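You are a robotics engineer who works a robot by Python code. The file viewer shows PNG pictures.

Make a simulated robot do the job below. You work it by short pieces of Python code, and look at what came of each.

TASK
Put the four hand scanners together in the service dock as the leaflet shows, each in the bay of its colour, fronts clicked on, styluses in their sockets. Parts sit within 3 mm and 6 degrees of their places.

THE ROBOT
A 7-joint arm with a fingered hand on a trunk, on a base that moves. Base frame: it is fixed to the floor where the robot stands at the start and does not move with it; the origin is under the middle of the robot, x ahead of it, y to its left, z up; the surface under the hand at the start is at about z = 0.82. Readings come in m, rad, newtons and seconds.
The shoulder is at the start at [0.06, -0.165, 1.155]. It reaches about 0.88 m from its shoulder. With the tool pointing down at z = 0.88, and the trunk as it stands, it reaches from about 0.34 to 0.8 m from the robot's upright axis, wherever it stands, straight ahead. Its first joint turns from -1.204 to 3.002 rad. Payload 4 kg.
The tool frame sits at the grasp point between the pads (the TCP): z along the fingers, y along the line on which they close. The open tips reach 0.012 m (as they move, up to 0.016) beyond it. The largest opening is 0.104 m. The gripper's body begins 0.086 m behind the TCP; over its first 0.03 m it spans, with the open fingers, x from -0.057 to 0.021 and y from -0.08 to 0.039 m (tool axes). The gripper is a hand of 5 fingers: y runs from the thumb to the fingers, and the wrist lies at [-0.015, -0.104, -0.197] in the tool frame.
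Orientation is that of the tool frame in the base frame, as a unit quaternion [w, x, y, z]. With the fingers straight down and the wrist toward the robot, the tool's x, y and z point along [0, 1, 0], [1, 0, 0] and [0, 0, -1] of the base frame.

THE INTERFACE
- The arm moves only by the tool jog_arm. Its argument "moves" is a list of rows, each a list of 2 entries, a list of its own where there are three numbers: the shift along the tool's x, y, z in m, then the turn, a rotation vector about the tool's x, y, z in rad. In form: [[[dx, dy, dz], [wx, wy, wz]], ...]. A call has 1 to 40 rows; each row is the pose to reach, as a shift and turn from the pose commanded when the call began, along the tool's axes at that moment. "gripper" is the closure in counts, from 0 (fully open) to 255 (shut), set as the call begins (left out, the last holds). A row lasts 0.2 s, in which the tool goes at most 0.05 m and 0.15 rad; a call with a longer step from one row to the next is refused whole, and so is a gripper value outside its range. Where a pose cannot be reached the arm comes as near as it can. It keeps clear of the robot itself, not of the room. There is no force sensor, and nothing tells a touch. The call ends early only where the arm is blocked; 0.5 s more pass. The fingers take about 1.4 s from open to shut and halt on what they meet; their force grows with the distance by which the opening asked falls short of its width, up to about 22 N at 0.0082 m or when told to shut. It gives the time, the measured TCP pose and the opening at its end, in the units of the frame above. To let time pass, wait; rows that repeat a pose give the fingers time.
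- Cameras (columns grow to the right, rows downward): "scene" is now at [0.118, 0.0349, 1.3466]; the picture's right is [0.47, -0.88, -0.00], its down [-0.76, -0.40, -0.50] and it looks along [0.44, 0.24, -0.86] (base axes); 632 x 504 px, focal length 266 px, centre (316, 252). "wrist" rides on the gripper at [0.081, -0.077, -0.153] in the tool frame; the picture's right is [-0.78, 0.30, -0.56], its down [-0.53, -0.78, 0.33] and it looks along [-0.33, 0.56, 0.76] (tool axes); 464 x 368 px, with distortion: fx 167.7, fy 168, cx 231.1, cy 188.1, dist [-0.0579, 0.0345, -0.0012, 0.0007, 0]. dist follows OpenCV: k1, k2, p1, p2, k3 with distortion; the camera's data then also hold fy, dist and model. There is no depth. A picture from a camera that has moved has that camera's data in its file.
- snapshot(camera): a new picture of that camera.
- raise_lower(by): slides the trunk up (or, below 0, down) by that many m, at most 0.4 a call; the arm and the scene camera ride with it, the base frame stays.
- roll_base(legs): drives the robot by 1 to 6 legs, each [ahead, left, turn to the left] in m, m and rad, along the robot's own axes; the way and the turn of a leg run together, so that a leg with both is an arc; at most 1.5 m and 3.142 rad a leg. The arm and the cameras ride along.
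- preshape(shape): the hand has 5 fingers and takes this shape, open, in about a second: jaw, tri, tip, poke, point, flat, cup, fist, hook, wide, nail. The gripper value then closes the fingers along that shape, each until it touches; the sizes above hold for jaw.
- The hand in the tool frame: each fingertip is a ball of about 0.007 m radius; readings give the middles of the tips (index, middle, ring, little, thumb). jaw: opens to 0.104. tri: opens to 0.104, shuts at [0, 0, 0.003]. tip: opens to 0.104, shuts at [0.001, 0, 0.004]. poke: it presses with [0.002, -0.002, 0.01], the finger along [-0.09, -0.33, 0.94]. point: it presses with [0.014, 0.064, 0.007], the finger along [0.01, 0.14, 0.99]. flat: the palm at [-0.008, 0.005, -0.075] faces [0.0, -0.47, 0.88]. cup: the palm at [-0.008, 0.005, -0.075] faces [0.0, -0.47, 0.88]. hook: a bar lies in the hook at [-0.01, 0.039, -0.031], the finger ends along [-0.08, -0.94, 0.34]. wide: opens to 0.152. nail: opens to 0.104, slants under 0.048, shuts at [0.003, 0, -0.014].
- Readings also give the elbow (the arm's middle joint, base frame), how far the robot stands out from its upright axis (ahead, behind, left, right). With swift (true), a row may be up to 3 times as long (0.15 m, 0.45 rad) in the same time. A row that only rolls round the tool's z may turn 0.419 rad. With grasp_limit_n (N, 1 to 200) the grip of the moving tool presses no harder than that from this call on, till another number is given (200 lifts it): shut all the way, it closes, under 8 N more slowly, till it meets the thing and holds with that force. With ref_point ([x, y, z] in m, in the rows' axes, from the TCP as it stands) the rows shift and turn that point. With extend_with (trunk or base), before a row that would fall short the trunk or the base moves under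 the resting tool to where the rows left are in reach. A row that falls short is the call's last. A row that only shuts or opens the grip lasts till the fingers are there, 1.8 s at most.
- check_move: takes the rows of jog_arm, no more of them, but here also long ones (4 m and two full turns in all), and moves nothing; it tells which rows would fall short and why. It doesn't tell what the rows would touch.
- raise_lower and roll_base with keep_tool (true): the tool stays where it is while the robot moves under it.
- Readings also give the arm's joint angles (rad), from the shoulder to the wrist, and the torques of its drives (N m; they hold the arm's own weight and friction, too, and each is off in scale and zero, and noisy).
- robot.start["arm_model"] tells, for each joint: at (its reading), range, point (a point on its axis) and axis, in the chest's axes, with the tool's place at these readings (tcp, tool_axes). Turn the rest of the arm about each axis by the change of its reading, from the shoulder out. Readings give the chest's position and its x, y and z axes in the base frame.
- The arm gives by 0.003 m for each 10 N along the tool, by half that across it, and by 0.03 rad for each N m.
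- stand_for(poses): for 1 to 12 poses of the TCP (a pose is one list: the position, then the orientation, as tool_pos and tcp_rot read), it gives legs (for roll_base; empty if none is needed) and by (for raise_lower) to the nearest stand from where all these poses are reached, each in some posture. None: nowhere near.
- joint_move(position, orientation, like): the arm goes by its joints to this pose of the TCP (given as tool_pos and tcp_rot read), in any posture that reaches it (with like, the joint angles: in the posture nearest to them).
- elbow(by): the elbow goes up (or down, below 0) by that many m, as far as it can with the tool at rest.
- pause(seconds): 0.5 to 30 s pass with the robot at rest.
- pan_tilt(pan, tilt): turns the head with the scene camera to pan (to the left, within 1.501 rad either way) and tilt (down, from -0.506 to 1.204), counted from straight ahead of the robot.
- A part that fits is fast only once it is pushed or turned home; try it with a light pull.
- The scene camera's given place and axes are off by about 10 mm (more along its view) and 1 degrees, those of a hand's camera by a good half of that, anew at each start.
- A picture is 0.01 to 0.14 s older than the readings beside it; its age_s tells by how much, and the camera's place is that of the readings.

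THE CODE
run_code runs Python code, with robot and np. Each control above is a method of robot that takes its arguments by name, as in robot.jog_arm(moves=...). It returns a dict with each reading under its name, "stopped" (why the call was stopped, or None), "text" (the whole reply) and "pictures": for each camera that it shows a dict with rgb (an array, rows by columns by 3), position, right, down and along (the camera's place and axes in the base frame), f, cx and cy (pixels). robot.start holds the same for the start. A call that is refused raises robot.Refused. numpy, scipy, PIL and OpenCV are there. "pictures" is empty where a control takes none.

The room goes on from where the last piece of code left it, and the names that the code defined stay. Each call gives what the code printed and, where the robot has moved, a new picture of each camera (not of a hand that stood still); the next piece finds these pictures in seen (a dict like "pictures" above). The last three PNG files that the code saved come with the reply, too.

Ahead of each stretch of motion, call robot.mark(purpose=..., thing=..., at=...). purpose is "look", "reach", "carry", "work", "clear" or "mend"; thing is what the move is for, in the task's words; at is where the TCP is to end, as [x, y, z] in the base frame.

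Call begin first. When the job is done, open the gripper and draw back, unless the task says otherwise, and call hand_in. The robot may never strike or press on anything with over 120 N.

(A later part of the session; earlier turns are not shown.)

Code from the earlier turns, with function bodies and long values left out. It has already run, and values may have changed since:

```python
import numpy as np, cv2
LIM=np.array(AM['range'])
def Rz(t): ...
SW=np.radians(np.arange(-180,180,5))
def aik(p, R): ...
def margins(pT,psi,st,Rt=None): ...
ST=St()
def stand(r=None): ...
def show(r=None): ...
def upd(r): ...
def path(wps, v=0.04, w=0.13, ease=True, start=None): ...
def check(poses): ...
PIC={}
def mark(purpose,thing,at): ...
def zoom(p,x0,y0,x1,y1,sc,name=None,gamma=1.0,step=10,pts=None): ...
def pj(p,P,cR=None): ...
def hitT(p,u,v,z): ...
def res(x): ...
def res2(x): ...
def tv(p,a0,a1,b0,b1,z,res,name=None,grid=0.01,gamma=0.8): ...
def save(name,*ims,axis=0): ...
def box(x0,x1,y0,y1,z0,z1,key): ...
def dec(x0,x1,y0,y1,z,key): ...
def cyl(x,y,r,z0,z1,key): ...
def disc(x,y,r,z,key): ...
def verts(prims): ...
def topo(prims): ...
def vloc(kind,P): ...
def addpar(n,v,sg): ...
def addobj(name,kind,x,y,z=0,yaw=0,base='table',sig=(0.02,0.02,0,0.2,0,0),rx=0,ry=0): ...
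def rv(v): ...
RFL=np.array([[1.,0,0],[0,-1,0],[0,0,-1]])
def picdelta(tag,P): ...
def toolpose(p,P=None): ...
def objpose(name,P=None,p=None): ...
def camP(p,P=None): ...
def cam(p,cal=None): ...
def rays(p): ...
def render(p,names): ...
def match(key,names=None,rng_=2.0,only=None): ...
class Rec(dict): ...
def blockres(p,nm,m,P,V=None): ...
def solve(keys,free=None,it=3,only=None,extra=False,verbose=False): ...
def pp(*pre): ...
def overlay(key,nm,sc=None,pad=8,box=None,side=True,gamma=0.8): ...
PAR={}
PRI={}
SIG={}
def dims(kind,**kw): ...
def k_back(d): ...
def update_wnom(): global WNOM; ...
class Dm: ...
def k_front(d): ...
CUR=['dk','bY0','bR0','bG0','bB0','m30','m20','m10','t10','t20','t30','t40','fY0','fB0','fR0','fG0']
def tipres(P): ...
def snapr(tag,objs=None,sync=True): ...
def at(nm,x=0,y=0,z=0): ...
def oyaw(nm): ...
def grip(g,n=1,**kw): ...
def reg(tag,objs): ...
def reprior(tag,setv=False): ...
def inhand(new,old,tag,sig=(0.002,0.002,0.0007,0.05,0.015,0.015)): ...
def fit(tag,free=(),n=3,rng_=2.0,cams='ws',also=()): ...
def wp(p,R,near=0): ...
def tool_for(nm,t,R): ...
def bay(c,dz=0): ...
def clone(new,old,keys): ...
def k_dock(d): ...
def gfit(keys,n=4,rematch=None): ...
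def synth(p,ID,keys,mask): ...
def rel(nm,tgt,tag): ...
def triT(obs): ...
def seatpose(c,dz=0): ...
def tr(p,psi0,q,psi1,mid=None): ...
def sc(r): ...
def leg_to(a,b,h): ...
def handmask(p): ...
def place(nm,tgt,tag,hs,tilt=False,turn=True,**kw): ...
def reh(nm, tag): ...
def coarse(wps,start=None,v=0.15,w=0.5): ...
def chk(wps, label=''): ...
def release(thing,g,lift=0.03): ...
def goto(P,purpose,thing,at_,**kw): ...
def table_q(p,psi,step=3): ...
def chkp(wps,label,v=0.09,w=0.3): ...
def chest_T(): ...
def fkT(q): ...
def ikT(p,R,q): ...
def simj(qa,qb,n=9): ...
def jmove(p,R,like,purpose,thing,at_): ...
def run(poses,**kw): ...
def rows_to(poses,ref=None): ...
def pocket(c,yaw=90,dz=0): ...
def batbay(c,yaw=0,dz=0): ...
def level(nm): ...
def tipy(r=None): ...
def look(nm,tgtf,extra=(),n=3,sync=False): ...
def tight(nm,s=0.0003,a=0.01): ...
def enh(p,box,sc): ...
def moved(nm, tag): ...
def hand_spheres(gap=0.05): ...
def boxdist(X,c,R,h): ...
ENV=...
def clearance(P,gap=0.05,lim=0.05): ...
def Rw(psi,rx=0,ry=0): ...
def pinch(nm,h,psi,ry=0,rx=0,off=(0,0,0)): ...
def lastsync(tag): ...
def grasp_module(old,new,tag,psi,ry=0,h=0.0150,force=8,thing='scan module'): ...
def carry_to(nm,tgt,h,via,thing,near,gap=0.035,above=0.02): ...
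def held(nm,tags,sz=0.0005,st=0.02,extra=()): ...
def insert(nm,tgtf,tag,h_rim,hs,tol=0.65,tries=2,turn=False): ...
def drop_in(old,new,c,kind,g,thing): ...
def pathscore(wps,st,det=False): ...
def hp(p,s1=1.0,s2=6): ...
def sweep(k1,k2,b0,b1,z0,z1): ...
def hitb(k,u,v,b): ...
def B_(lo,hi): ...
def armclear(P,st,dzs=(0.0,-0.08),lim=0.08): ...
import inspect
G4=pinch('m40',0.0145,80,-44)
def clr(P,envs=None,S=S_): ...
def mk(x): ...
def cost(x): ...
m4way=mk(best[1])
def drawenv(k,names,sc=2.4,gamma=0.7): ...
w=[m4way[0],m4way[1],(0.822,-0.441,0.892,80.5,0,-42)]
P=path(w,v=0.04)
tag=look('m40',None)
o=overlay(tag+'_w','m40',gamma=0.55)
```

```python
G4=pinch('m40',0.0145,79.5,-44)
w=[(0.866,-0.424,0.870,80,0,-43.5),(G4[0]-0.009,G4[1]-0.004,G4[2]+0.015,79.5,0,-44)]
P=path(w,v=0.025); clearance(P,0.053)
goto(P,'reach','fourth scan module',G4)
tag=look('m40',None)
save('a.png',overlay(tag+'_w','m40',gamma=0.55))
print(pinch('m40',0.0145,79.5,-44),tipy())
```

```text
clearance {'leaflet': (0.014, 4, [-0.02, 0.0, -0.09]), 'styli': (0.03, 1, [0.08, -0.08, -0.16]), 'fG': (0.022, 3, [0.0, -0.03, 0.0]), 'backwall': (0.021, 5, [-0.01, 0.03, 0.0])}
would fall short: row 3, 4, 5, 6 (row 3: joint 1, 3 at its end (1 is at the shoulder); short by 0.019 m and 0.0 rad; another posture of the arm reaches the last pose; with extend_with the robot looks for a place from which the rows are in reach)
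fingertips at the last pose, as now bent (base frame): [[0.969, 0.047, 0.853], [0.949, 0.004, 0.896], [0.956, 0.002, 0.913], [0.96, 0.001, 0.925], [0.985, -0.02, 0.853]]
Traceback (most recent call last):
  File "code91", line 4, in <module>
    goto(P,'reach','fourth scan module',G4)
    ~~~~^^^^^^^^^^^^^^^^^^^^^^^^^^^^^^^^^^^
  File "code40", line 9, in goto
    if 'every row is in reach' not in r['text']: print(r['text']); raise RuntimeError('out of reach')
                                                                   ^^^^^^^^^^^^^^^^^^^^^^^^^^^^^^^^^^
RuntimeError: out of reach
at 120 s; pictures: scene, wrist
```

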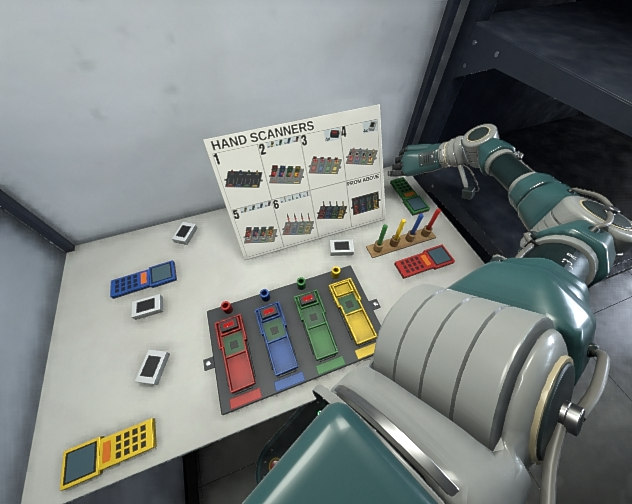

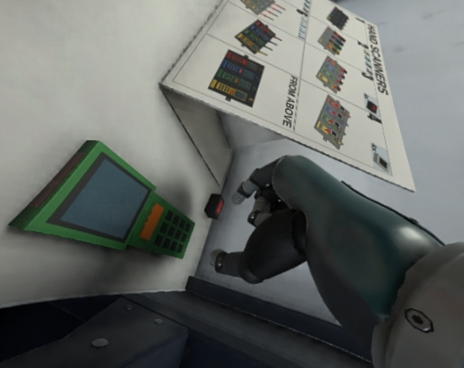

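```python
print(LIM)
st=stand()
for nm_,(p,R) in [('now',ST.cmd),('hover',P[-1]),('G',(G4,Rw(79.5,0,-44)))]:
    m,Q,E=margins(p,0,st,R); Rb=Rz(np.radians(st[2])); c=np.array([st[0],st[1],st[3]])
    print(nm_,Q.shape)
    for j in range(len(SW)):
        if m[j,1]>-0.1 and SW[j]<0.3: print('  sw %.2f'%SW[j],Q[j,1].round(2),'elbow',(c+Rb@E[j]).round(3),'m %.2f'%m[j,1])
```

```text
01  2.7  -0.89 -2.55] elbow [ 0.408 -0.414  1.167] m 0.16
  sw -1.75 [-0.83  1.31  0.55  1.01  2.59 -0.91 -2.5 ] elbow [ 0.404 -0.413  1.155] m 0.27
  sw -1.66 [-0.75  1.27  0.56  1.01  2.49 -0.93 -2.46] elbow [ 0.401 -0.412  1.143] m 0.37
  sw -1.57 [-0.68  1.24  0.57  1.01  2.39 -0.96 -2.42] elbow [ 0.398 -0.409  1.132] m 0.47
  sw -1.48 [-0.62  1.2   0.58  1.01  2.29 -0.99 -2.38] elbow [ 0.396 -0.406  1.12 ] m 0.54
  sw -1.40 [-0.55  1.17  0.6   1.01  2.2  -1.02 -2.35] elbow [ 0.395 -0.403  1.108] m 0.60
  sw -1.31 [-0.5   1.13  0.63  1.01  2.11 -1.06 -2.32] elbow [ 0.395 -0.398  1.097] m 0.58
  sw -1.22 [-0.44  1.1   0.65  1.01  2.02 -1.1  -2.3 ] elbow [ 0.395 -0.393  1.085] m 0.53
  sw -1.13 [-0.39  1.07  0.68  1.01  1.94 -1.14 -2.28] elbow [ 0.396 -0.388  1.074] m 0.47
  sw -1.05 [-0.33  1.04  0.71  1.01  1.86 -1.18 -2.26] elbow [ 0.399 -0.382  1.064] m 0.42
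  sw -0.96 [-0.28  1.01  0.75  1.01  1.78 -1.22 -2.25] elbow [ 0.402 -0.375  1.054] m 0.37
  sw -0.87 [-0.23  0.98  0.78  1.01  1.7  -1.26 -2.24] elbow [ 0.406 -0.368  1.045] m 0.32
  sw -0.79 [-0.18  0.95  0.81  1.01  1.62 -1.31 -2.24] elbow [ 0.41  -0.36   1.036] m 0.28
  sw -0.70 [-0.13  0.92  0.85  1.01  1.55 -1.35 -2.24] elbow [ 0.415 -0.353  1.028] m 0.24
  sw -0.61 [-0.07  0.9   0.89  1.01  1.47 -1.39 -2.24] elbow [ 0.421 -0.345  1.021] m 0.20
  sw -0.52 [-0.02  0.87  0.92  1.01  1.4  -1.44 -2.25] elbow [ 0.428 -0.336  1.014] m 0.17
  sw -0.44 [ 0.03  0.85  0.96  1.01  1.32 -1.48 -2.26] elbow [ 0.435 -0.328  1.009] m 0.14
  sw -0.35 [ 0.08  0.82  1.    1.01  1.25 -1.52 -2.27] elbow [ 0.443 -0.319  1.004] m 0.12
  sw -0.26 [ 0.13  0.8   1.04  1.01  1.17 -1.56 -2.28] elbow [ 0.451 -0.311  1.001] m 0.10
  sw -0.17 [ 0.18  0.78  1.08  1.01  1.1  -1.6  -2.3 ] elbow [ 0.46  -0.302  0.998] m 0.09
  sw -0.09 [ 0.23  0.76  1.13  1.01  1.02 -1.64 -2.32] elbow [ 0.469 -0.294  0.997] m 0.08
  sw 0.00 [ 0.28  0.75  1.17  1.01  0.94 -1.67 -2.35] elbow [ 0.478 -0.286  0.996] m 0.08
  sw 0.09 [ 0.33  0.73  1.21  1.01  0.86 -1.71 -2.38] elbow [ 0.487 -0.278  0.997] m 0.08
  sw 0.17 [ 0.39  0.72  1.25  1.01  0.78 -1.74 -2.41] elbow [ 0.497 -0.27   0.998] m 0.09
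  sw 0.26 [ 0.44  0.71  1.3   1.01  0.7  -1.77 -2.44] elbow [ 0.506 -0.263  1.001] m 0.10
hover (72, 2, 7)
  sw -2.62 [ 1.57  1.35 -2.65  0.82 -2.5  -0.85 -3.04] elbow [ 0.523 -0.358  1.203] m -0.08
  sw -2.53 [ 1.48  1.37 -2.48  0.82 -2.6  -0.83 -3.  ] elbow [ 0.516 -0.363  1.198] m 0.00
  sw -2.44 [ 1.35  1.4  -2.28  0.82 -2.71 -0.82 -2.95] elbow [ 0.509 -0.367  1.192] m 0.05
  sw -2.36 [ 1.17  1.42 -2.02  0.82 -2.82 -0.8  -2.91] elbow [ 0.503 -0.371  1.186] m 0.04
  sw -2.27 [ 0.95  1.43 -1.72  0.82 -2.94 -0.79 -2.86] elbow [ 0.496 -0.375  1.179] m -0.07
  sw -1.92 [ 0.19  1.37 -0.65  0.82  2.89 -0.8  -2.66] elbow [ 0.474 -0.382  1.147] m -0.03
  sw -1.83 [ 0.11  1.34 -0.49  0.82  2.77 -0.81 -2.61] elbow [ 0.47  -0.382  1.138] m 0.09
  sw -1.75 [ 0.05  1.31 -0.35  0.82  2.66 -0.82 -2.57] elbow [ 0.466 -0.381  1.129] m 0.20
  sw -1.66 [ 0.01  1.28 -0.23  0.82  2.56 -0.84 -2.53] elbow [ 0.463 -0.38   1.12 ] m 0.31
  sw -1.57 [-0.01  1.25 -0.13  0.82  2.45 -0.86 -2.49] elbow [ 0.46  -0.378  1.11 ] m 0.41
  sw -1.48 [-0.02  1.21 -0.04  0.82  2.35 -0.89 -2.45] elbow [ 0.458 -0.375  1.101] m 0.51
  sw -1.40 [-0.02  1.18  0.04  0.82  2.25 -0.91 -2.42] elbow [ 0.456 -0.372  1.092] m 0.52
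  sw -1.31 [-0.01  1.15  0.11  0.82  2.16 -0.94 -2.4 ] elbow [ 0.455 -0.368  1.083] m 0.51
  sw -1.22 [ 0.    1.11  0.18  0.82  2.06 -0.97 -2.37] elbow [ 0.454 -0.364  1.074] m 0.47
  sw -1.13 [ 0.02  1.08  0.25  0.82  1.97 -1.   -2.36] elbow [ 0.455 -0.359  1.065] m 0.43
  sw -1.05 [ 0.04  1.05  0.31  0.82  1.89 -1.04 -2.34] elbow [ 0.455 -0.353  1.057] m 0.39
  sw -0.96 [ 0.06  1.01  0.37  0.82  1.8  -1.07 -2.33] elbow [ 0.457 -0.348  1.049] m 0.35
  sw -0.87 [ 0.08  0.98  0.43  0.82  1.72 -1.11 -2.32] elbow [ 0.459 -0.341  1.042] m 0.31
  sw -0.79 [ 0.11  0.95  0.49  0.82  1.64 -1.14 -2.32] elbow [ 0.461 -0.335  1.035] m 0.28
  sw -0.70 [ 0.14  0.92  0.55  0.82  1.56 -1.18 -2.32] elbow [ 0.464 -0.328  1.029] m 0.24
  sw -0.61 [ 0.17  0.89  0.6   0.82  1.48 -1.21 -2.32] elbow [ 0.468 -0.32   1.023] m 0.22
  sw -0.52 [ 0.2   0.87  0.66  0.82  1.4  -1.25 -2.32] elbow [ 0.472 -0.313  1.018] m 0.19
  sw -0.44 [ 0.23  0.84  0.72  0.82  1.32 -1.28 -2.33] elbow [ 0.477 -0.305  1.014] m 0.17
  sw -0.35 [ 0.27  0.82  0.77  0.82  1.25 -1.32 -2.34] elbow [ 0.482 -0.298  1.01 ] m 0.15
  sw -0.26 [ 0.3   0.79  0.83  0.82  1.17 -1.35 -2.36] elbow [ 0.487 -0.29   1.007] m 0.14
  sw -0.17 [ 0.34  0.77  0.88  0.82  1.09 -1.38 -2.37] elbow [ 0.493 -0.282  1.005] m 0.13
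  sw -0.09 [ 0.37  0.75  0.94  0.82  1.02 -1.42 -2.39] elbow [ 0.499 -0.274  1.004] m 0.12
  sw 0.00 [ 0.41  0.73  0.99  0.82  0.94 -1.45 -2.41] elbow [ 0.506 -0.267  1.004] m 0.12
  sw 0.09 [ 0.45  0.71  1.05  0.82  0.86 -1.47 -2.43] elbow [ 0.513 -0.26   1.004] m 0.12
  sw 0.17 [ 0.49  0.7   1.1   0.82  0.78 -1.5  -2.46] elbow [ 0.519 -0.253  1.005] m 0.13
  sw 0.26 [ 0.53  0.68  1.16  0.82  0.71 -1.52 -2.48] elbow [ 0.526 -0.246  1.007] m 0.14
G (72, 2, 7)
  sw -2.71 [ 1.42  1.28 -2.59  0.74 -2.4  -0.89 -3.05] elbow [ 0.537 -0.344  1.187] m -0.05
  sw -2.62 [ 1.35  1.31 -2.44  0.74 -2.5  -0.87 -3.02] elbow [ 0.531 -0.349  1.183] m -0.02
  sw -2.53 [ 1.27  1.33 -2.28  0.74 -2.61 -0.85 -2.99] elbow [ 0.525 -0.354  1.179] m 0.02
  sw -2.44 [ 1.16  1.34 -2.09  0.74 -2.71 -0.83 -2.95] elbow [ 0.519 -0.358  1.174] m 0.05
  sw -2.36 [ 1.03  1.36 -1.89  0.74 -2.82 -0.82 -2.91] elbow [ 0.513 -0.361  1.169] m 0.04
  sw -2.27 [ 0.89  1.36 -1.66  0.74 -2.93 -0.81 -2.86] elbow [ 0.507 -0.364  1.163] m -0.07
  sw -1.92 [ 0.37  1.32 -0.83  0.74  2.91 -0.82 -2.69] elbow [ 0.488 -0.37   1.135] m -0.04
  sw -1.83 [ 0.29  1.3  -0.67  0.74  2.8  -0.83 -2.65] elbow [ 0.484 -0.37   1.127] m 0.07
  sw -1.75 [ 0.22  1.28 -0.53  0.74  2.69 -0.84 -2.61] elbow [ 0.48  -0.369  1.119] m 0.17
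  sw -1.66 [ 0.18  1.25 -0.4   0.74  2.58 -0.85 -2.57] elbow [ 0.477 -0.368  1.111] m 0.28
  sw -1.57 [ 0.15  1.22 -0.29  0.74  2.48 -0.87 -2.53] elbow [ 0.474 -0.366  1.103] m 0.38
  sw -1.48 [ 0.13  1.19 -0.19  0.74  2.38 -0.89 -2.5 ] elbow [ 0.472 -0.364  1.095] m 0.44
  sw -1.40 [ 0.11  1.16 -0.1   0.74  2.28 -0.92 -2.47] elbow [ 0.471 -0.361  1.087] m 0.44
  sw -1.31 [ 0.11  1.13 -0.01  0.74  2.18 -0.94 -2.45] elbow [ 0.469 -0.358  1.079] m 0.44
  sw -1.22 [ 0.11  1.1   0.07  0.74  2.09 -0.97 -2.43] elbow [ 0.469 -0.354  1.071] m 0.44
  sw -1.13 [ 0.12  1.07  0.14  0.74  2.   -1.   -2.41] elbow [ 0.469 -0.349  1.063] m 0.42
  sw -1.05 [ 0.13  1.04  0.21  0.74  1.91 -1.03 -2.4 ] elbow [ 0.469 -0.344  1.056] m 0.38
  sw -0.96 [ 0.14  1.01  0.28  0.74  1.82 -1.06 -2.39] elbow [ 0.47  -0.339  1.049] m 0.35
  sw -0.87 [ 0.16  0.98  0.35  0.74  1.74 -1.09 -2.38] elbow [ 0.472 -0.333  1.043] m 0.31
  sw -0.79 [ 0.18  0.95  0.42  0.74  1.66 -1.12 -2.37] elbow [ 0.474 -0.327  1.037] m 0.28
  sw -0.70 [ 0.2   0.92  0.48  0.74  1.57 -1.15 -2.37] elbow [ 0.477 -0.321  1.031] m 0.26
  sw -0.61 [ 0.23  0.9   0.54  0.74  1.49 -1.19 -2.37] elbow [ 0.48  -0.315  1.026] m 0.23
  sw -0.52 [ 0.26  0.87  0.6   0.74  1.41 -1.22 -2.38] elbow [ 0.483 -0.308  1.022] m 0.21
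  sw -0.44 [ 0.28  0.85  0.66  0.74  1.33 -1.25 -2.38] elbow [ 0.487 -0.301  1.018] m 0.19
  sw -0.35 [ 0.31  0.82  0.72  0.74  1.26 -1.28 -2.39] elbow [ 0.491 -0.294  1.015] m 0.18
  sw -0.26 [ 0.34  0.8   0.78  0.74  1.18 -1.31 -2.4 ] elbow [ 0.496 -0.287  1.013] m 0.16
  sw -0.17 [ 0.37  0.78  0.84  0.74  1.1  -1.34 -2.42] elbow [ 0.501 -0.28   1.011] m 0.15
  sw -0.09 [ 0.41  0.76  0.9   0.74  1.02 -1.37 -2.43] elbow [ 0.506 -0.274  1.01 ] m 0.15
  sw 0.00 [ 0.44  0.74  0.96  0.74  0.95 -1.4  -2.45] elbow [ 0.512 -0.267  1.01 ] m 0.15
  sw 0.09 [ 0.47  0.72  1.02  0.74  0.87 -1.42 -2.47] elbow [ 0.518 -0.26   1.01 ] m 0.15
  sw 0.17 [ 0.51  0.71  1.08  0.74  0.79 -1.44 -2.49] elbow [ 0.524 -0.254  1.011] m 0.15
  sw 0.26 [ 0.55  0.7   1.14  0.74  0.71 -1.47 -2.52] elbow [ 0.53  -0.248  1.013] m 0.16
at 120 s; pictures: none, as the robot has not moved
```

```python
print(LIM.round(2).tolist())
def marg2(p,R,st,sb,wb=1):
    # sb=1: shoulder branch with q2>pi/2 ; sb=0: q2<pi/2
    a,b,h,zc=st; Rb=Rz(np.radians(h)); Q,E=aik(Rb.T@(np.array(p)-[a,b,zc]),Rb.T@R)
    if Q is None: return None,None,None
    Q=Q[:,wb].copy(); fl=(Q[:,1]>np.pi/2)!=(sb==1)
    Q[fl,0]+=np.pi; Q[fl,1]=np.pi-Q[fl,1]; Q[fl,2]+=np.pi
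    mid=LIM.mean(1); Q=(Q-mid+np.pi)%(2*np.pi)-np.pi+mid
    m=np.minimum(Q-LIM[:,0],LIM[:,1]-Q); m[:,3]=np.minimum(LIM[3,1]-Q[:,3],Q[:,3]-0.3); m[:,1]-=0.15
    El=np.array([a,b,zc])+E@Rb.T
    return np.minimum(m.min(-1),(El[:,2]-0.98)*5),Q,El
for h in (24.3,32,35,38,41):
  for da,db in ((0,0),(0,-0.03)):
    st=(0.189+da,0.034+db,h,1.221); s=''
    for nm_,(p,R) in [('now',ST.cmd),('hover',P[-1]),('G',(G4,Rw(79.5,0,-44)))]:
        m,Q,El=marg2(p,R,st,1); ok=np.nonzero((SW<0)&(SW>-2.2))[0]; j=ok[m[ok].argmax()]; s+=' | %s m %.2f sw %.2f q1 %.2f q3 %.2f q4 %.2f'%(nm_,m[j],SW[j],Q[j,0],Q[j,2],Q[j,3])
    print(h,db,s)
```

```text
[[-1.15, 2.97], [-0.4, 2.57], [-2.57, 2.57], [0.03, 2.51], [-2.86, 2.86], [-2.01, 2.01], [-3.0, 3.0]]
24.3 0  | now m 0.14 sw -1.05 q1 2.81 q3 -2.43 q4 1.01 | hover m -0.23 sw -1.75 q1 3.19 q3 2.79 q4 0.82 | G m -0.32 sw -0.96 q1 3.29 q3 -2.86 q4 0.74
24.3 -0.03  | now m 0.15 sw -1.05 q1 2.77 q3 -2.42 q4 1.15 | hover m -0.18 sw -0.96 q1 3.14 q3 -2.74 q4 0.97 | G m -0.25 sw -0.96 q1 3.21 q3 -2.82 q4 0.89
32 0  | now m 0.32 sw -1.40 q1 2.32 q3 -2.24 q4 0.98 | hover m 0.08 sw -1.05 q1 2.88 q3 -2.49 q4 0.82 | G m -0.02 sw -1.05 q1 2.97 q3 -2.58 q4 0.74
32 -0.03  | now m 0.32 sw -1.48 q1 2.22 q3 -2.24 q4 1.13 | hover m 0.09 sw -1.05 q1 2.83 q3 -2.47 q4 0.97 | G m 0.02 sw -0.96 q1 2.95 q3 -2.50 q4 0.90
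35 0  | now m 0.34 sw -1.66 q1 2.06 q3 -2.22 q4 0.97 | hover m 0.18 sw -1.05 q1 2.78 q3 -2.37 q4 0.81 | G m 0.10 sw -1.05 q1 2.87 q3 -2.46 q4 0.73
35 -0.03  | now m 0.33 sw -1.66 q1 2.01 q3 -2.19 q4 1.12 | hover m 0.20 sw -1.05 q1 2.74 q3 -2.36 q4 0.97 | G m 0.13 sw -1.05 q1 2.81 q3 -2.44 q4 0.90
38 0  | now m 0.31 sw -1.66 q1 2.01 q3 -2.17 q4 0.95 | hover m 0.26 sw -1.05 q1 2.70 q3 -2.26 q4 0.80 | G m 0.19 sw -1.05 q1 2.78 q3 -2.35 q4 0.71
38 -0.03  | now m 0.29 sw -1.75 q1 1.90 q3 -2.16 q4 1.10 | hover m 0.23 sw -1.13 q1 2.61 q3 -2.30 q4 0.96 | G m 0.22 sw -1.05 q1 2.73 q3 -2.33 q4 0.89
41 0  | now m 0.26 sw -1.66 q1 1.98 q3 -2.12 q4 0.92 | hover m 0.28 sw -1.22 q1 2.52 q3 -2.25 q4 0.78 | G m 0.28 sw -1.13 q1 2.65 q3 -2.29 q4 0.69
41 -0.03  | now m 0.24 sw -1.75 q1 1.88 q3 -2.13 q4 1.08 | hover m 0.26 sw -1.40 q1 2.38 q3 -2.31 q4 0.94 | G m 0.25 sw -1.22 q1 2.56 q3 -2.31 q4 0.87
at 120 s; pictures: none, as the robot has not moved
```

```python
mark('reach','fourth scan module',G4)
lg=leg_to(0.189,0.014,40.0); print(lg)
r=upd(robot.roll_base(legs=[lg],keep_tool=True)); show()
tag=look('m40',None,sync=True)
G4=pinch('m40',0.0145,79.5,-44)
w=[(0.866,-0.424,0.870,80,0,-43.5),(G4[0]-0.009,G4[1]-0.004,G4[2]+0.015,79.5,0,-44)]
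P=path(w,v=0.025); clearance(P,0.053)
rr=check(P+path([(*G4,79.5,0,-44)],v=0.012,start=P[-1]))
if 'every row is in reach' in rr['text'] and not r['stopped']:
    goto(P,'reach','fourth scan module',G4)
    tag=look('m40',None)
    save('a.png',overlay(tag+'_w','m40',gamma=0.55))
    print(pinch('m40',0.0145,79.5,-44),tipy())
```

```text
[-0.010310280766575183, -0.01672739510389054, 0.27384389662907166]
t 122.9 tcp [ 0.8183 -0.445   0.8936] yaw 80.39 zaxis [ 0.66   -0.1152] gap 0.052 stopped None
   q [ 2.13  2.23 -2.03  1.05  2.21 -1.06 -2.38] elbow [ 0.394 -0.384  1.11 ] stand [ 0.189  0.016 39.803  1.22 ]
p46 tool [ 0.8181 -0.4446  0.8935] yaw 80.35 z [ 0.6611 -0.1155]  minus cmd [-3.9 -3.6  1.5] rot [-0.26 -0.11 -0.15]
[('w', 'm40', 57, 57, 0.15), ('s', 'dk', 849, 895, 0.11), ('s', 'm40', 11, 27, 0.78)]
p46_w: d0=0.14(0.07) d1=1.31(0.09) d2=-0.47(0.13) d3=0.01(0.03) d4=-0.06(0.03) d5=0.04(0.03)
p46_s: d0=0.16(0.19) d1=-0.11(0.15) d2=0.05(0.13) d3=0.00(0.01) d4=0.03(0.02) d5=0.04(0.01)
m40: x=900.57(0.43) y=-396.07(0.32) yaw=79.22(2.03)
clearance {'leaflet': (0.014, 4, [-0.02, 0.0, -0.09]), 'styli': (0.031, 2, [0.08, -0.08, -0.16]), 'fG': (0.022, 3, [0.0, -0.03, 0.0]), 'backwall': (0.02, 5, [-0.01, 0.03, 0.0])}
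every row is in reach
fingertips at the last pose, as now bent (base frame): [[0.976, 0.056, 0.835], [0.956, 0.013, 0.878], [0.964, 0.01, 0.896], [0.968, 0.01, 0.908], [0.993, -0.011, 0.836]]
t 124.5 tcp [ 0.893  -0.3997  0.8551] yaw 79.55 zaxis [ 0.6829 -0.1235] gap 0.052 stopped None
   q [ 2.46  2.11 -2.33  0.88  2.19 -0.96 -2.42] elbow [ 0.457 -0.356  1.086] stand [ 0.191  0.015 39.798  1.222]
p47 tool [ 0.8928 -0.3998  0.8549] yaw 79.43 z [ 0.6827 -0.1255]  minus cmd [ 3.4 -0.1  0.2] rot [ 0.15  0.02 -0.07]
[('w', 'm40', 101, 101, 0.21), ('s', 'dk', 824, 898, 0.12)]
p47_w: d0=-0.63(0.05) d1=1.05(0.06) d2=0.79(0.09) d3=-0.02(0.04) d4=-0.01(0.04) d5=0.05(0.03)
p47_s: d0=0.11(0.19) d1=-0.05(0.16) d2=0.06(0.13) d3=-0.01(0.01) d4=0.03(0.02) d5=0.04(0.01)
m40: x=901.24(0.34) y=-396.51(0.17) yaw=79.92(0.93)
[ 0.8991 -0.3961  0.8397] 0.0002500000000000002
at 125 s; pictures: scene, wrist, a.png
```

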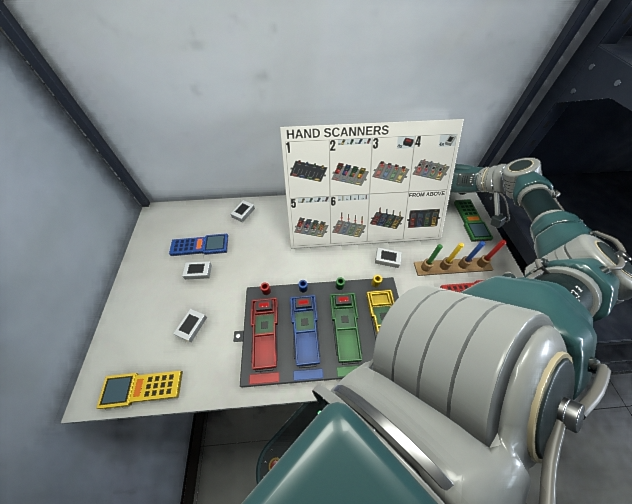

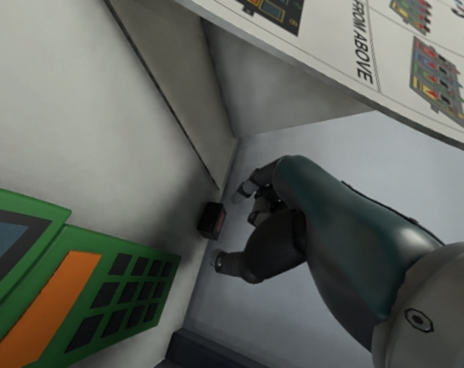

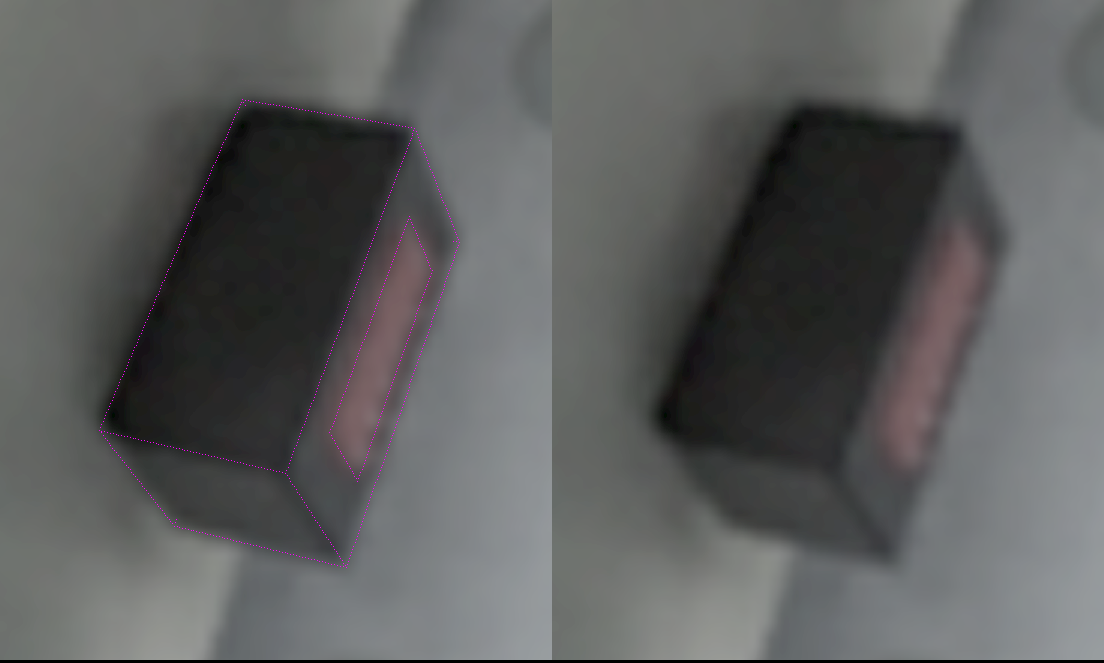

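```python
tag=grasp_module('m40','m4h',tag,80,-44,h=0.0143,force=8,thing='fourth scan module')
save('a.png',overlay(tag+'_w','m4h',gamma=0.55))
```

```text
t 125.4 tcp [ 0.8985 -0.396   0.8371] yaw 80.00 zaxis [ 0.6841 -0.1238] gap 0.052 stopped None
   q [ 2.58  2.12 -2.39  0.8   2.14 -0.99 -2.46] elbow [ 0.469 -0.343  1.073] stand [ 0.191  0.015 39.798  1.223]
t 127.1 tcp [ 0.8979 -0.3965  0.8372] yaw 79.90 zaxis [ 0.684  -0.1245] gap 0.0332 stopped None
   q [ 2.58  2.12 -2.38  0.8   2.14 -0.99 -2.46] elbow [ 0.469 -0.343  1.073] stand [ 0.191  0.015 39.798  1.223]
   tips [[-0.0001, 0.0218, 0.0043], [-0.0077, -0.0031, -0.0529], [-0.0248, -0.0069, -0.0601], [-0.0364, -0.0065, -0.0664], [-0.0004, -0.0231, 0.0027]]
p48 tool [ 0.8983 -0.3969  0.8376] yaw 79.99 z [ 0.6838 -0.1244]  minus cmd [-0.7 -0.8 -1.9] rot [-0.29  0.02 -0.01]
[('w', 'm40', 51, 52, 0.33), ('s', 'dk', 827, 902, 0.11)]
p48_w: d0=-1.02(0.04) d1=1.37(0.04) d2=0.16(0.08) d3=0.01(0.04) d4=0.03(0.03) d5=-0.11(0.02)
p48_s: d0=0.18(0.20) d1=-0.12(0.16) d2=0.05(0.13) d3=0.00(0.01) d4=0.04(0.02) d5=0.04(0.01)
m40: x=903.83(0.65) y=-395.23(0.83) yaw=77.96(3.78)
m4h: x=6.45(0.00) y=-1.96(0.00) z=-15.05(0.00) yaw=-91.57(0.00) rx=-0.14(0.00) ry=-44.00(0.00)
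tipy 0.0006499999999999995
at 127 s; pictures: scene, wrist, a.png
```

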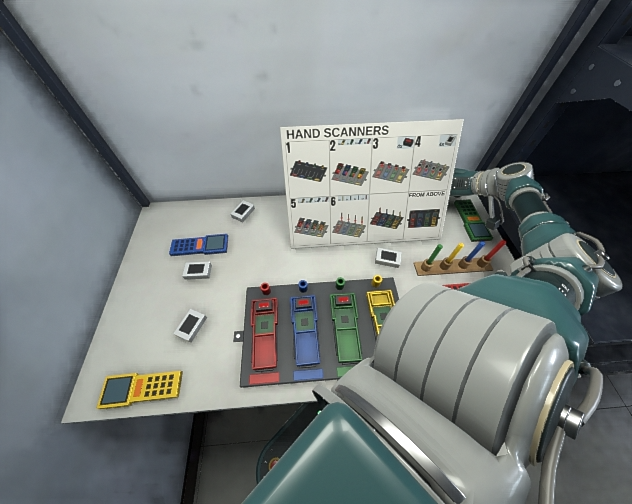

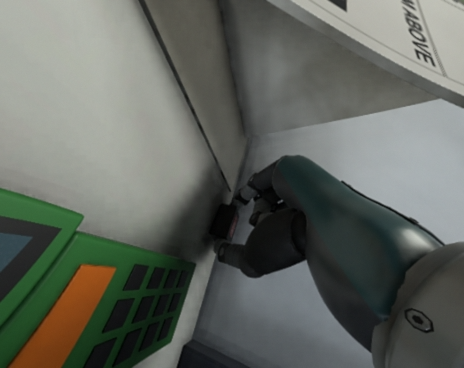

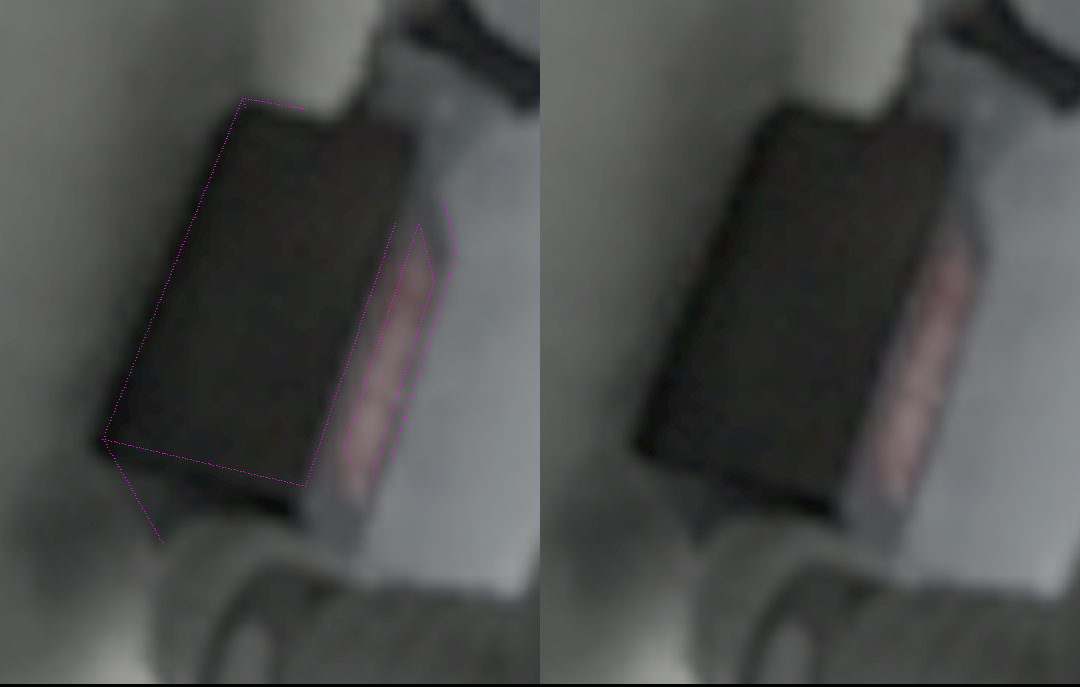

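```python
def ps2(P,st,sb=1,wb=1,det=False):
    V=None; out=[]
    for p,R in P:
        m,Q,El=marg2(p,R,st,sb,wb)
        if m is None: return -9
        m=np.where((SW<0.2)&(SW>-2.9),m,-9)
        if V is None: V=m.copy()
        else:
            Vn=np.full_like(V,-9)
            for sft in range(-3,4):
                ok=np.abs(np.roll(Qo,sft,0)-Q).max(-1)<1.0; Vn=np.maximum(Vn,np.where(ok,np.minimum(np.roll(V,sft,0),m),-9))
            V=Vn
        Qo=Q; out.append(round(float(m.max()),2))
    if det: print(out)
    return round(float(V.max()),2)
stA=(0.078,0.206,24.25,1.22)
def ride(p,R,s0,s1):
    Rr=Rz(np.radians(s1[2]-s0[2])); return np.array([s1[0],s1[1],0])+Rr@(np.array(p)-[s0[0],s0[1],0]),Rr@R
w=[(0.893,-0.399,0.853,80,0,-44),(0.866,-0.424,0.872,80,0,-44),(0.822,-0.441,0.893,80,0,-44),(0.785,-0.437,0.912,80,0,-44),(0.715,-0.33,0.962,84,0,-44),(0.715,-0.24,0.965,95,0,-44)]
P=path(w,v=0.035); clearance(P,0.036); armclear(P,stand()); print(ps2(P,stand(),det=True),len(P))
rr=check(P)
e=ride(*P[-1],stand(),stA); print(np.round(wp(*e,near=90),3))
P2=path([(0.553,-0.137,0.90,90,0,-44),(0.553,-0.137,0.86,90,0,-44)],start=e); print(ps2(P2,stA,det=True)); clearance(P2,0.036)
# swept poses during the roll
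s0=stand(); Pr=[ride(*P[-1],s0,np.array(s0)+(np.array(stA)-s0)*t) for t in np.linspace(0,1,12)]; clearance(Pr,0.036)
```

```text
clearance {'leaflet': (0.017, 1, [-0.02, 0.0, -0.09]), 'backwall': (0.019, 0, [-0.01, 0.02, 0.0]), 'styli': (0.029, 2, [0.08, -0.08, -0.16]), 'fG': (0.025, 0, [0.0, -0.03, -0.02]), 'shelfUp': (0.041, 5, [-0.01, -0.1, -0.2])}
  arm {'gusset': (0.058, 2, 13, [0.48, -0.38, 1.23]), 'styli': (0.075, 0, 12, [0.48, -0.37, 1.14]), 'shelfUp': (0.043, 5, 12, [0.35, -0.41, 1.23])} margin 0.3
[0.27, 0.29, 0.3, 0.24, 0.16, 0.11, 0.18, 0.22, 0.18, 0.16, 0.16, 0.17, 0.17]
-0.04 13
every row is in reach
fingertips at the last pose, as now bent (base frame): [[0.741, 0.104, 0.962], [0.724, 0.065, 1.008], [0.733, 0.066, 1.025], [0.736, 0.067, 1.037], [0.763, 0.064, 0.962]]
[  0.515  -0.18    0.965  79.452   0.    -44.   ]
[0.2, 0.29, 0.4, 0.47, 0.5]
0.2
clearance {}
clearance {'styli': (0.034, 4, [0.0, -0.02, 0.0])}
at 127 s; pictures: scene, wrist
```

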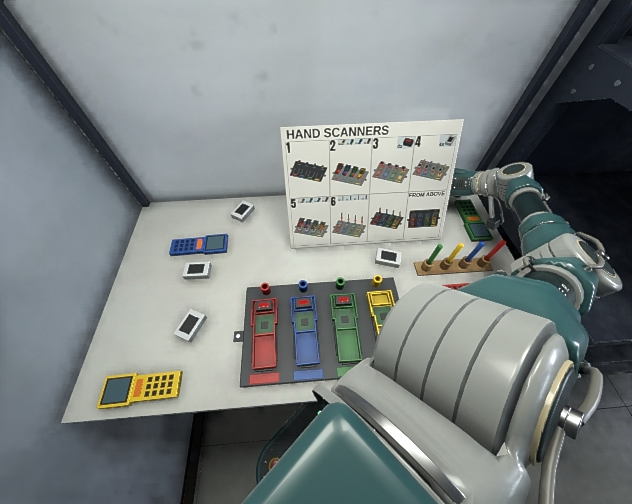

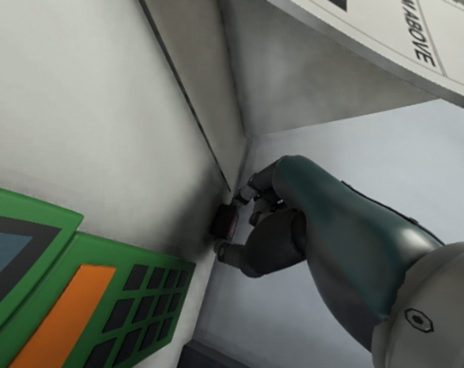

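```python
tp=pocket('Y'); print(tp[0])
goto(P,'carry','fourth scan module',tp[0]+[0,0,0.02])
r=upd(robot.roll_base(legs=[leg_to(*stA[:3])])); show()
for n_,v_ in (('x',0.004),('y',0.002),('z',0.004),('ry',0.15),('rx',0.04),('yaw',0.05)): SIG['m4h.'+n_]=v_
PRI['m4h.y']=PAR['m4h.y']=tipy(); SIG['m4h.y']=0.0005; PRI['m4h.yaw']=PAR['m4h.yaw']=np.radians(-90)
tag=look('m4h',None,sync=True)
save('a.png',overlay(tag+'_w','m4h',gamma=0.6))
```

```text
[ 0.5519 -0.1376  0.8357]
t 131.0 tcp [ 0.7166 -0.2387  0.9674] yaw 95.14 zaxis [0.6925 0.063 ] gap 0.0328 stopped None
   q [ 1.79  2.5  -1.89  1.98  2.13 -0.83 -2.09] elbow [ 0.28  -0.399  1.16 ] stand [ 0.188  0.016 39.798  1.222]
t 133.1 tcp [ 0.517  -0.1887  0.9673] yaw 79.55 zaxis [ 0.686  -0.1244] gap 0.032 stopped None
   q [ 1.8   2.51 -1.89  1.98  2.14 -0.83 -2.09] elbow [ 0.059 -0.222  1.157] stand [ 0.081  0.202 24.074  1.222]
p49 tool [ 0.5172 -0.1881  0.9672] yaw 79.40 z [ 0.684  -0.1256]  minus cmd [-197.8   51.9    2.2] rot [  0.19  -0.07 -15.6 ]
[('w', 'dk', 1280, 1343, 0.23), ('w', 'm4h', 59, 59, 0.16), ('s', 'dk', 829, 841, 0.1)]
p49_w: d0=1.30(0.06) d1=-0.02(0.05) d2=0.04(0.07) d3=-0.16(0.01) d4=-0.15(0.02) d5=0.06(0.01)
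p49_s: d0=0.54(0.19) d1=-1.44(0.17) d2=-0.60(0.16) d3=0.06(0.01) d4=-0.01(0.02) d5=0.03(0.01)
m4h: x=9.08(0.49) y=0.72(0.39) z=-10.11(0.86) yaw=-90.12(0.98) rx=-0.46(0.81) ry=-43.66(0.80)
at 133 s; pictures: scene, wrist, a.png
```

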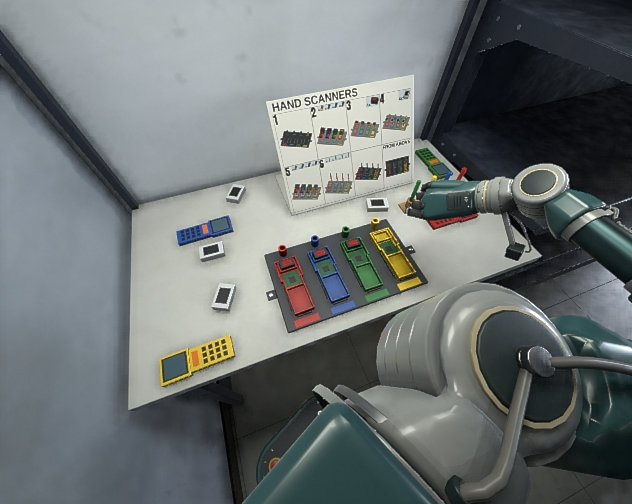

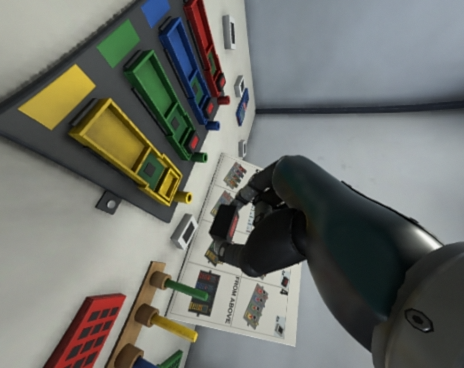

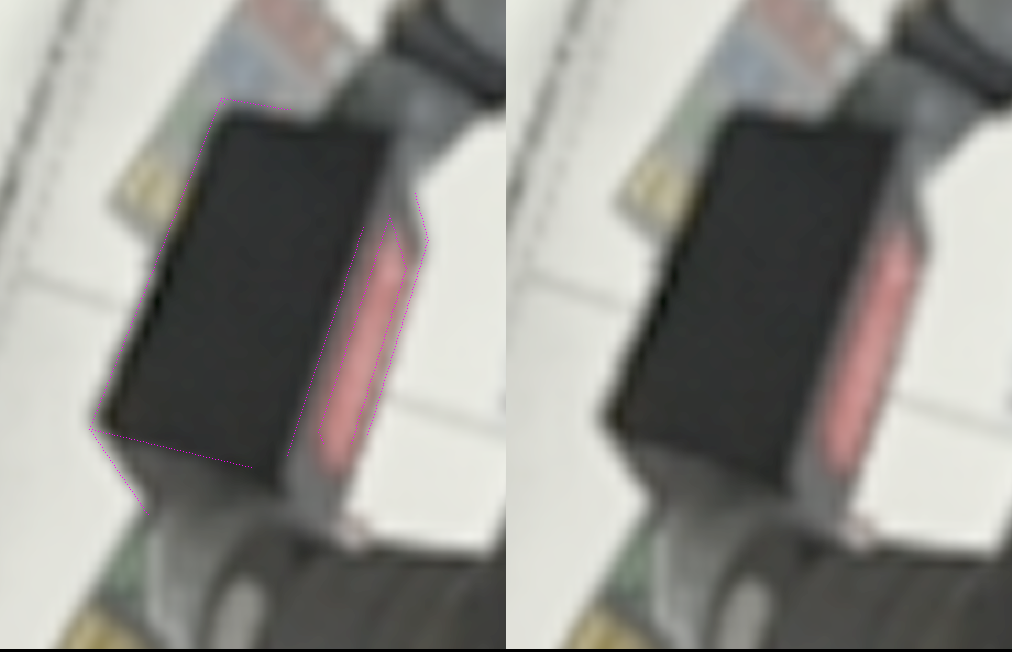

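```python
PAR['m4h.x']=PRI['m4h.x']=0.0079; PAR['m4h.z']=PRI['m4h.z']=-0.0123; SIG['m4h.x']=SIG['m4h.z']=0.0012
t,R=pocket('Y'); Hv=wp(*tool_for('m4h',t+[0,0,0.018],R),near=90); print(np.round(Hv,4))
P=path([(Hv[0]-0.002,Hv[1]-0.003,Hv[2]+0.025,*Hv[3:]),Hv],v=0.035); clearance(P,0.036)
goto(P,'carry','fourth scan module',np.array(Hv[:3])-[0,0,0.01])
tag,d,e=look('m4h',lambda:pocket('Y'),extra=['bY'])
save('a.png',overlay(tag+'_w','m4h',gamma=0.6,pad=25,sc=6),overlay(tag+'_s','m4h',gamma=0.6,pad=14,sc=12))
```

```text
[  0.5491  -0.1368   0.8681  89.9433   0.3971 -43.6604]
clearance {}
t 135.1 tcp [ 0.5486 -0.1367  0.8684] yaw 89.80 zaxis [ 0.6936 -0.0093] gap 0.0319 stopped None
   q [ 2.    2.37 -2.25  1.84  2.11 -0.78 -2.31] elbow [ 0.112 -0.229  1.111] stand [ 0.081  0.201 24.074  1.221]
p50 tool [ 0.549  -0.1369  0.8682] yaw 89.80 z [ 0.6928 -0.009 ]  minus cmd [-0.1 -0.1  0.1] rot [-0.16 -0.2  -0.  ]
[('w', 'dk', 1349, 1575, 0.26), ('w', 'bY', 601, 758, 0.22), ('w', 'm4h', 56, 57, 0.17), ('s', 'dk', 739, 762, 0.12), ('s', 'bY', 94, 106, 0.14)]
p50_w: d0=-0.28(0.04) d1=1.04(0.04) d2=-0.01(0.04) d3=-0.02(0.01) d4=-0.10(0.01) d5=-0.02(0.01)
p50_s: d0=0.28(0.19) d1=-0.76(0.17) d2=-0.36(0.17) d3=0.04(0.01) d4=0.00(0.02) d5=0.02(0.01)
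m4h: x=8.29(0.42) y=0.48(0.38) z=-11.41(0.70) yaw=-88.92(1.24) rx=-0.71(0.97) ry=-43.65(0.80)
bY: x=0.52(0.04) y=-135.24(0.05) yaw=0.58(0.05)
  m4h vs place: d(mm) [ 0.81  0.78 18.22] rot xyz(deg) [-0.31 -0.09  0.95]
at 135 s; pictures: scene, wrist, a.png
```

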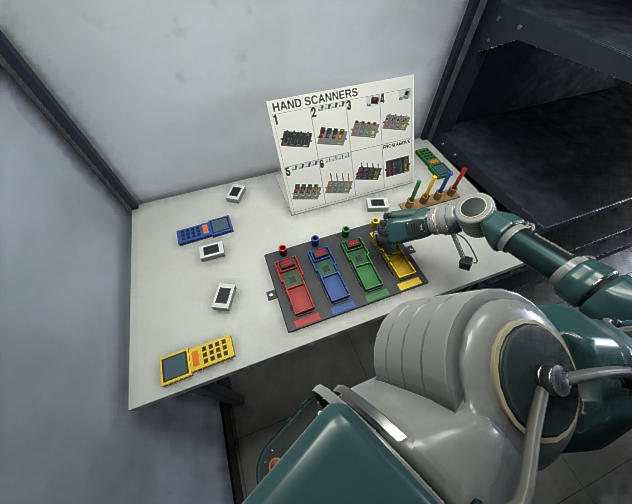

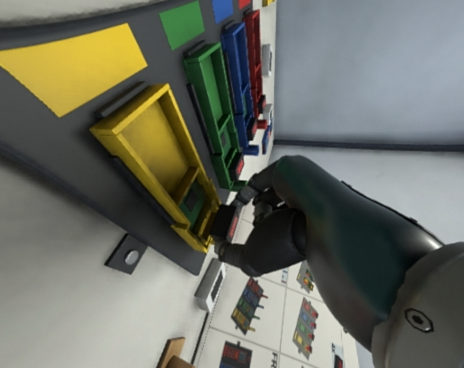

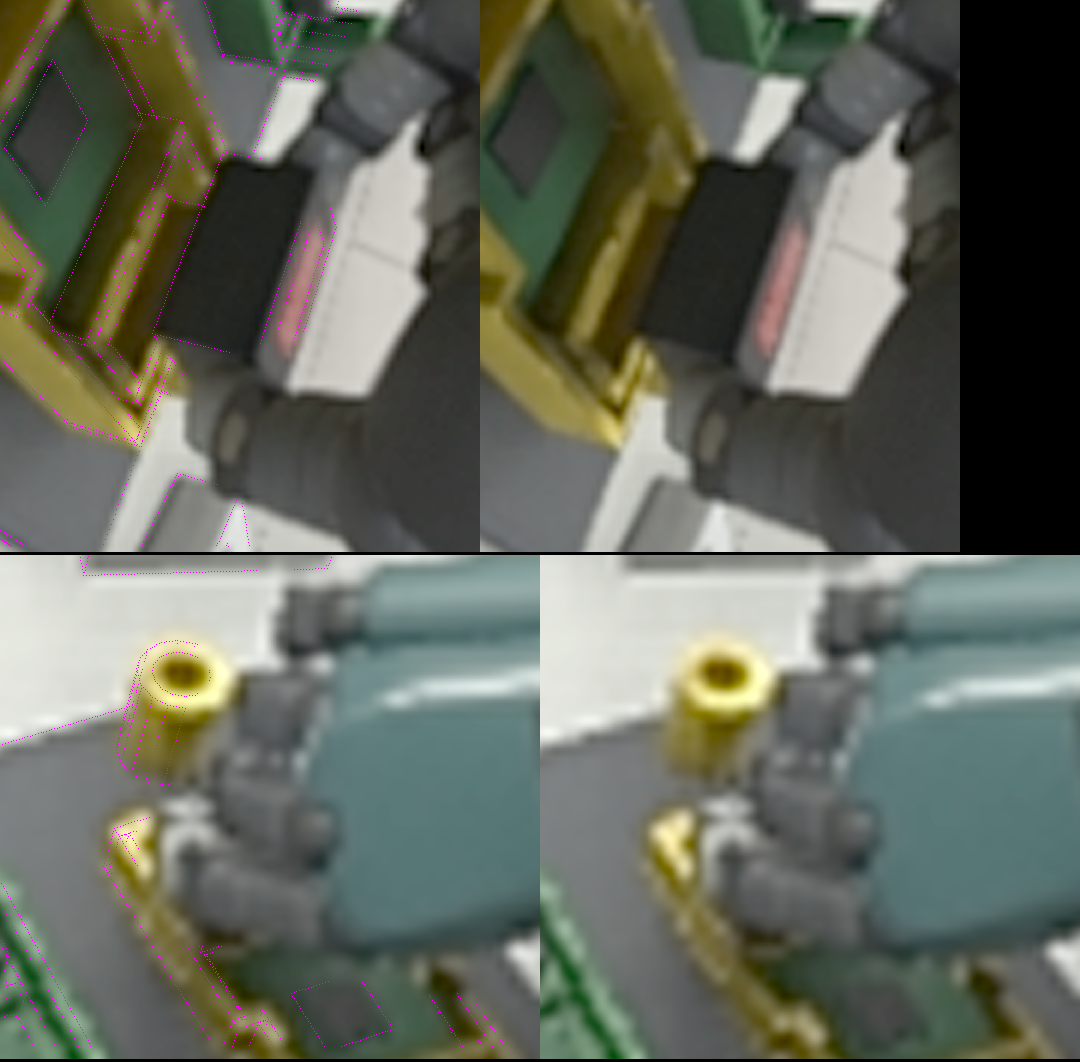

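```python
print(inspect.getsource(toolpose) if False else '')
# module on the table before the grasp: joint fit of p45..p47
ks=['p45_w','p46_w','p47_w']
PAR['m40.x']=0.901; PAR['m40.y']=-0.3965; PAR['m40.yaw']=np.radians(80)
kall=ks+['p44_w','p44_s','p45_s','p46_s','p47_s','p2_w']
PIC['p2_w']['objs']=list(PIC['p2_w']['objs'])
for i in range(3):
    for k in ks: match(k,rng_=1.5)
    s_=solve(ks,free=ks+['m40'],it=2)
pp('m40',*ks); print([x for x in s_])
clone('m40g','m40',['p48_w','p48_s'])
PAR['m40g.y']=-0.3982; PRI['m40g.y']=-0.3982
for i in range(4):
    match('p48_w',rng_=1.5); s_=solve(['p48_w'],free=['p48_w','m40g'],it=2)
pp('m40g','p48_w'); print(s_)
t0,R0_=toolpose(PIC['p48_w']); R0_=R0_@RFL
for nm in ('m40','m40g'):
    t,R=objpose(nm,PAR,PIC['p48_w']); print(nm,(R0_.T@(t-t0)*1000).round(2))
save('a.png',overlay('p48_w','m40g',gamma=0.5))
```

```text
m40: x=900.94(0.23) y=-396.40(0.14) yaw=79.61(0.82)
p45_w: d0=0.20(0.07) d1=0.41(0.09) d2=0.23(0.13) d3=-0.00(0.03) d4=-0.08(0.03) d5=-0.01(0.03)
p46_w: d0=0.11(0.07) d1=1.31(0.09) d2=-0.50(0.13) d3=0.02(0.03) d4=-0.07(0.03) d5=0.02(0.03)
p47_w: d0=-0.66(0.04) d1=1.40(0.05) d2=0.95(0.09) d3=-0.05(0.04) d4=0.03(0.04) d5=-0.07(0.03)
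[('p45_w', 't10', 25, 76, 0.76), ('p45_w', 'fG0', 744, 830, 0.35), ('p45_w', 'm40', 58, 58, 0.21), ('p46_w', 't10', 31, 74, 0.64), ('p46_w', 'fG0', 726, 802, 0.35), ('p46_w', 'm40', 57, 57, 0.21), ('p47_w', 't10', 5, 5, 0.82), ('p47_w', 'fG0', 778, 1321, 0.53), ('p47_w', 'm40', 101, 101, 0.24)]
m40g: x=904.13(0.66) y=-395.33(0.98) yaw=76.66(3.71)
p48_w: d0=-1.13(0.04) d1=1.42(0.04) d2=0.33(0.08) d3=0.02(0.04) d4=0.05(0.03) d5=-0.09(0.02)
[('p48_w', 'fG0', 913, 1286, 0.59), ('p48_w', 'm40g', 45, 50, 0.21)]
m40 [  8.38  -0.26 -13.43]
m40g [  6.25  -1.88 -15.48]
at 135 s; pictures: a.png
```

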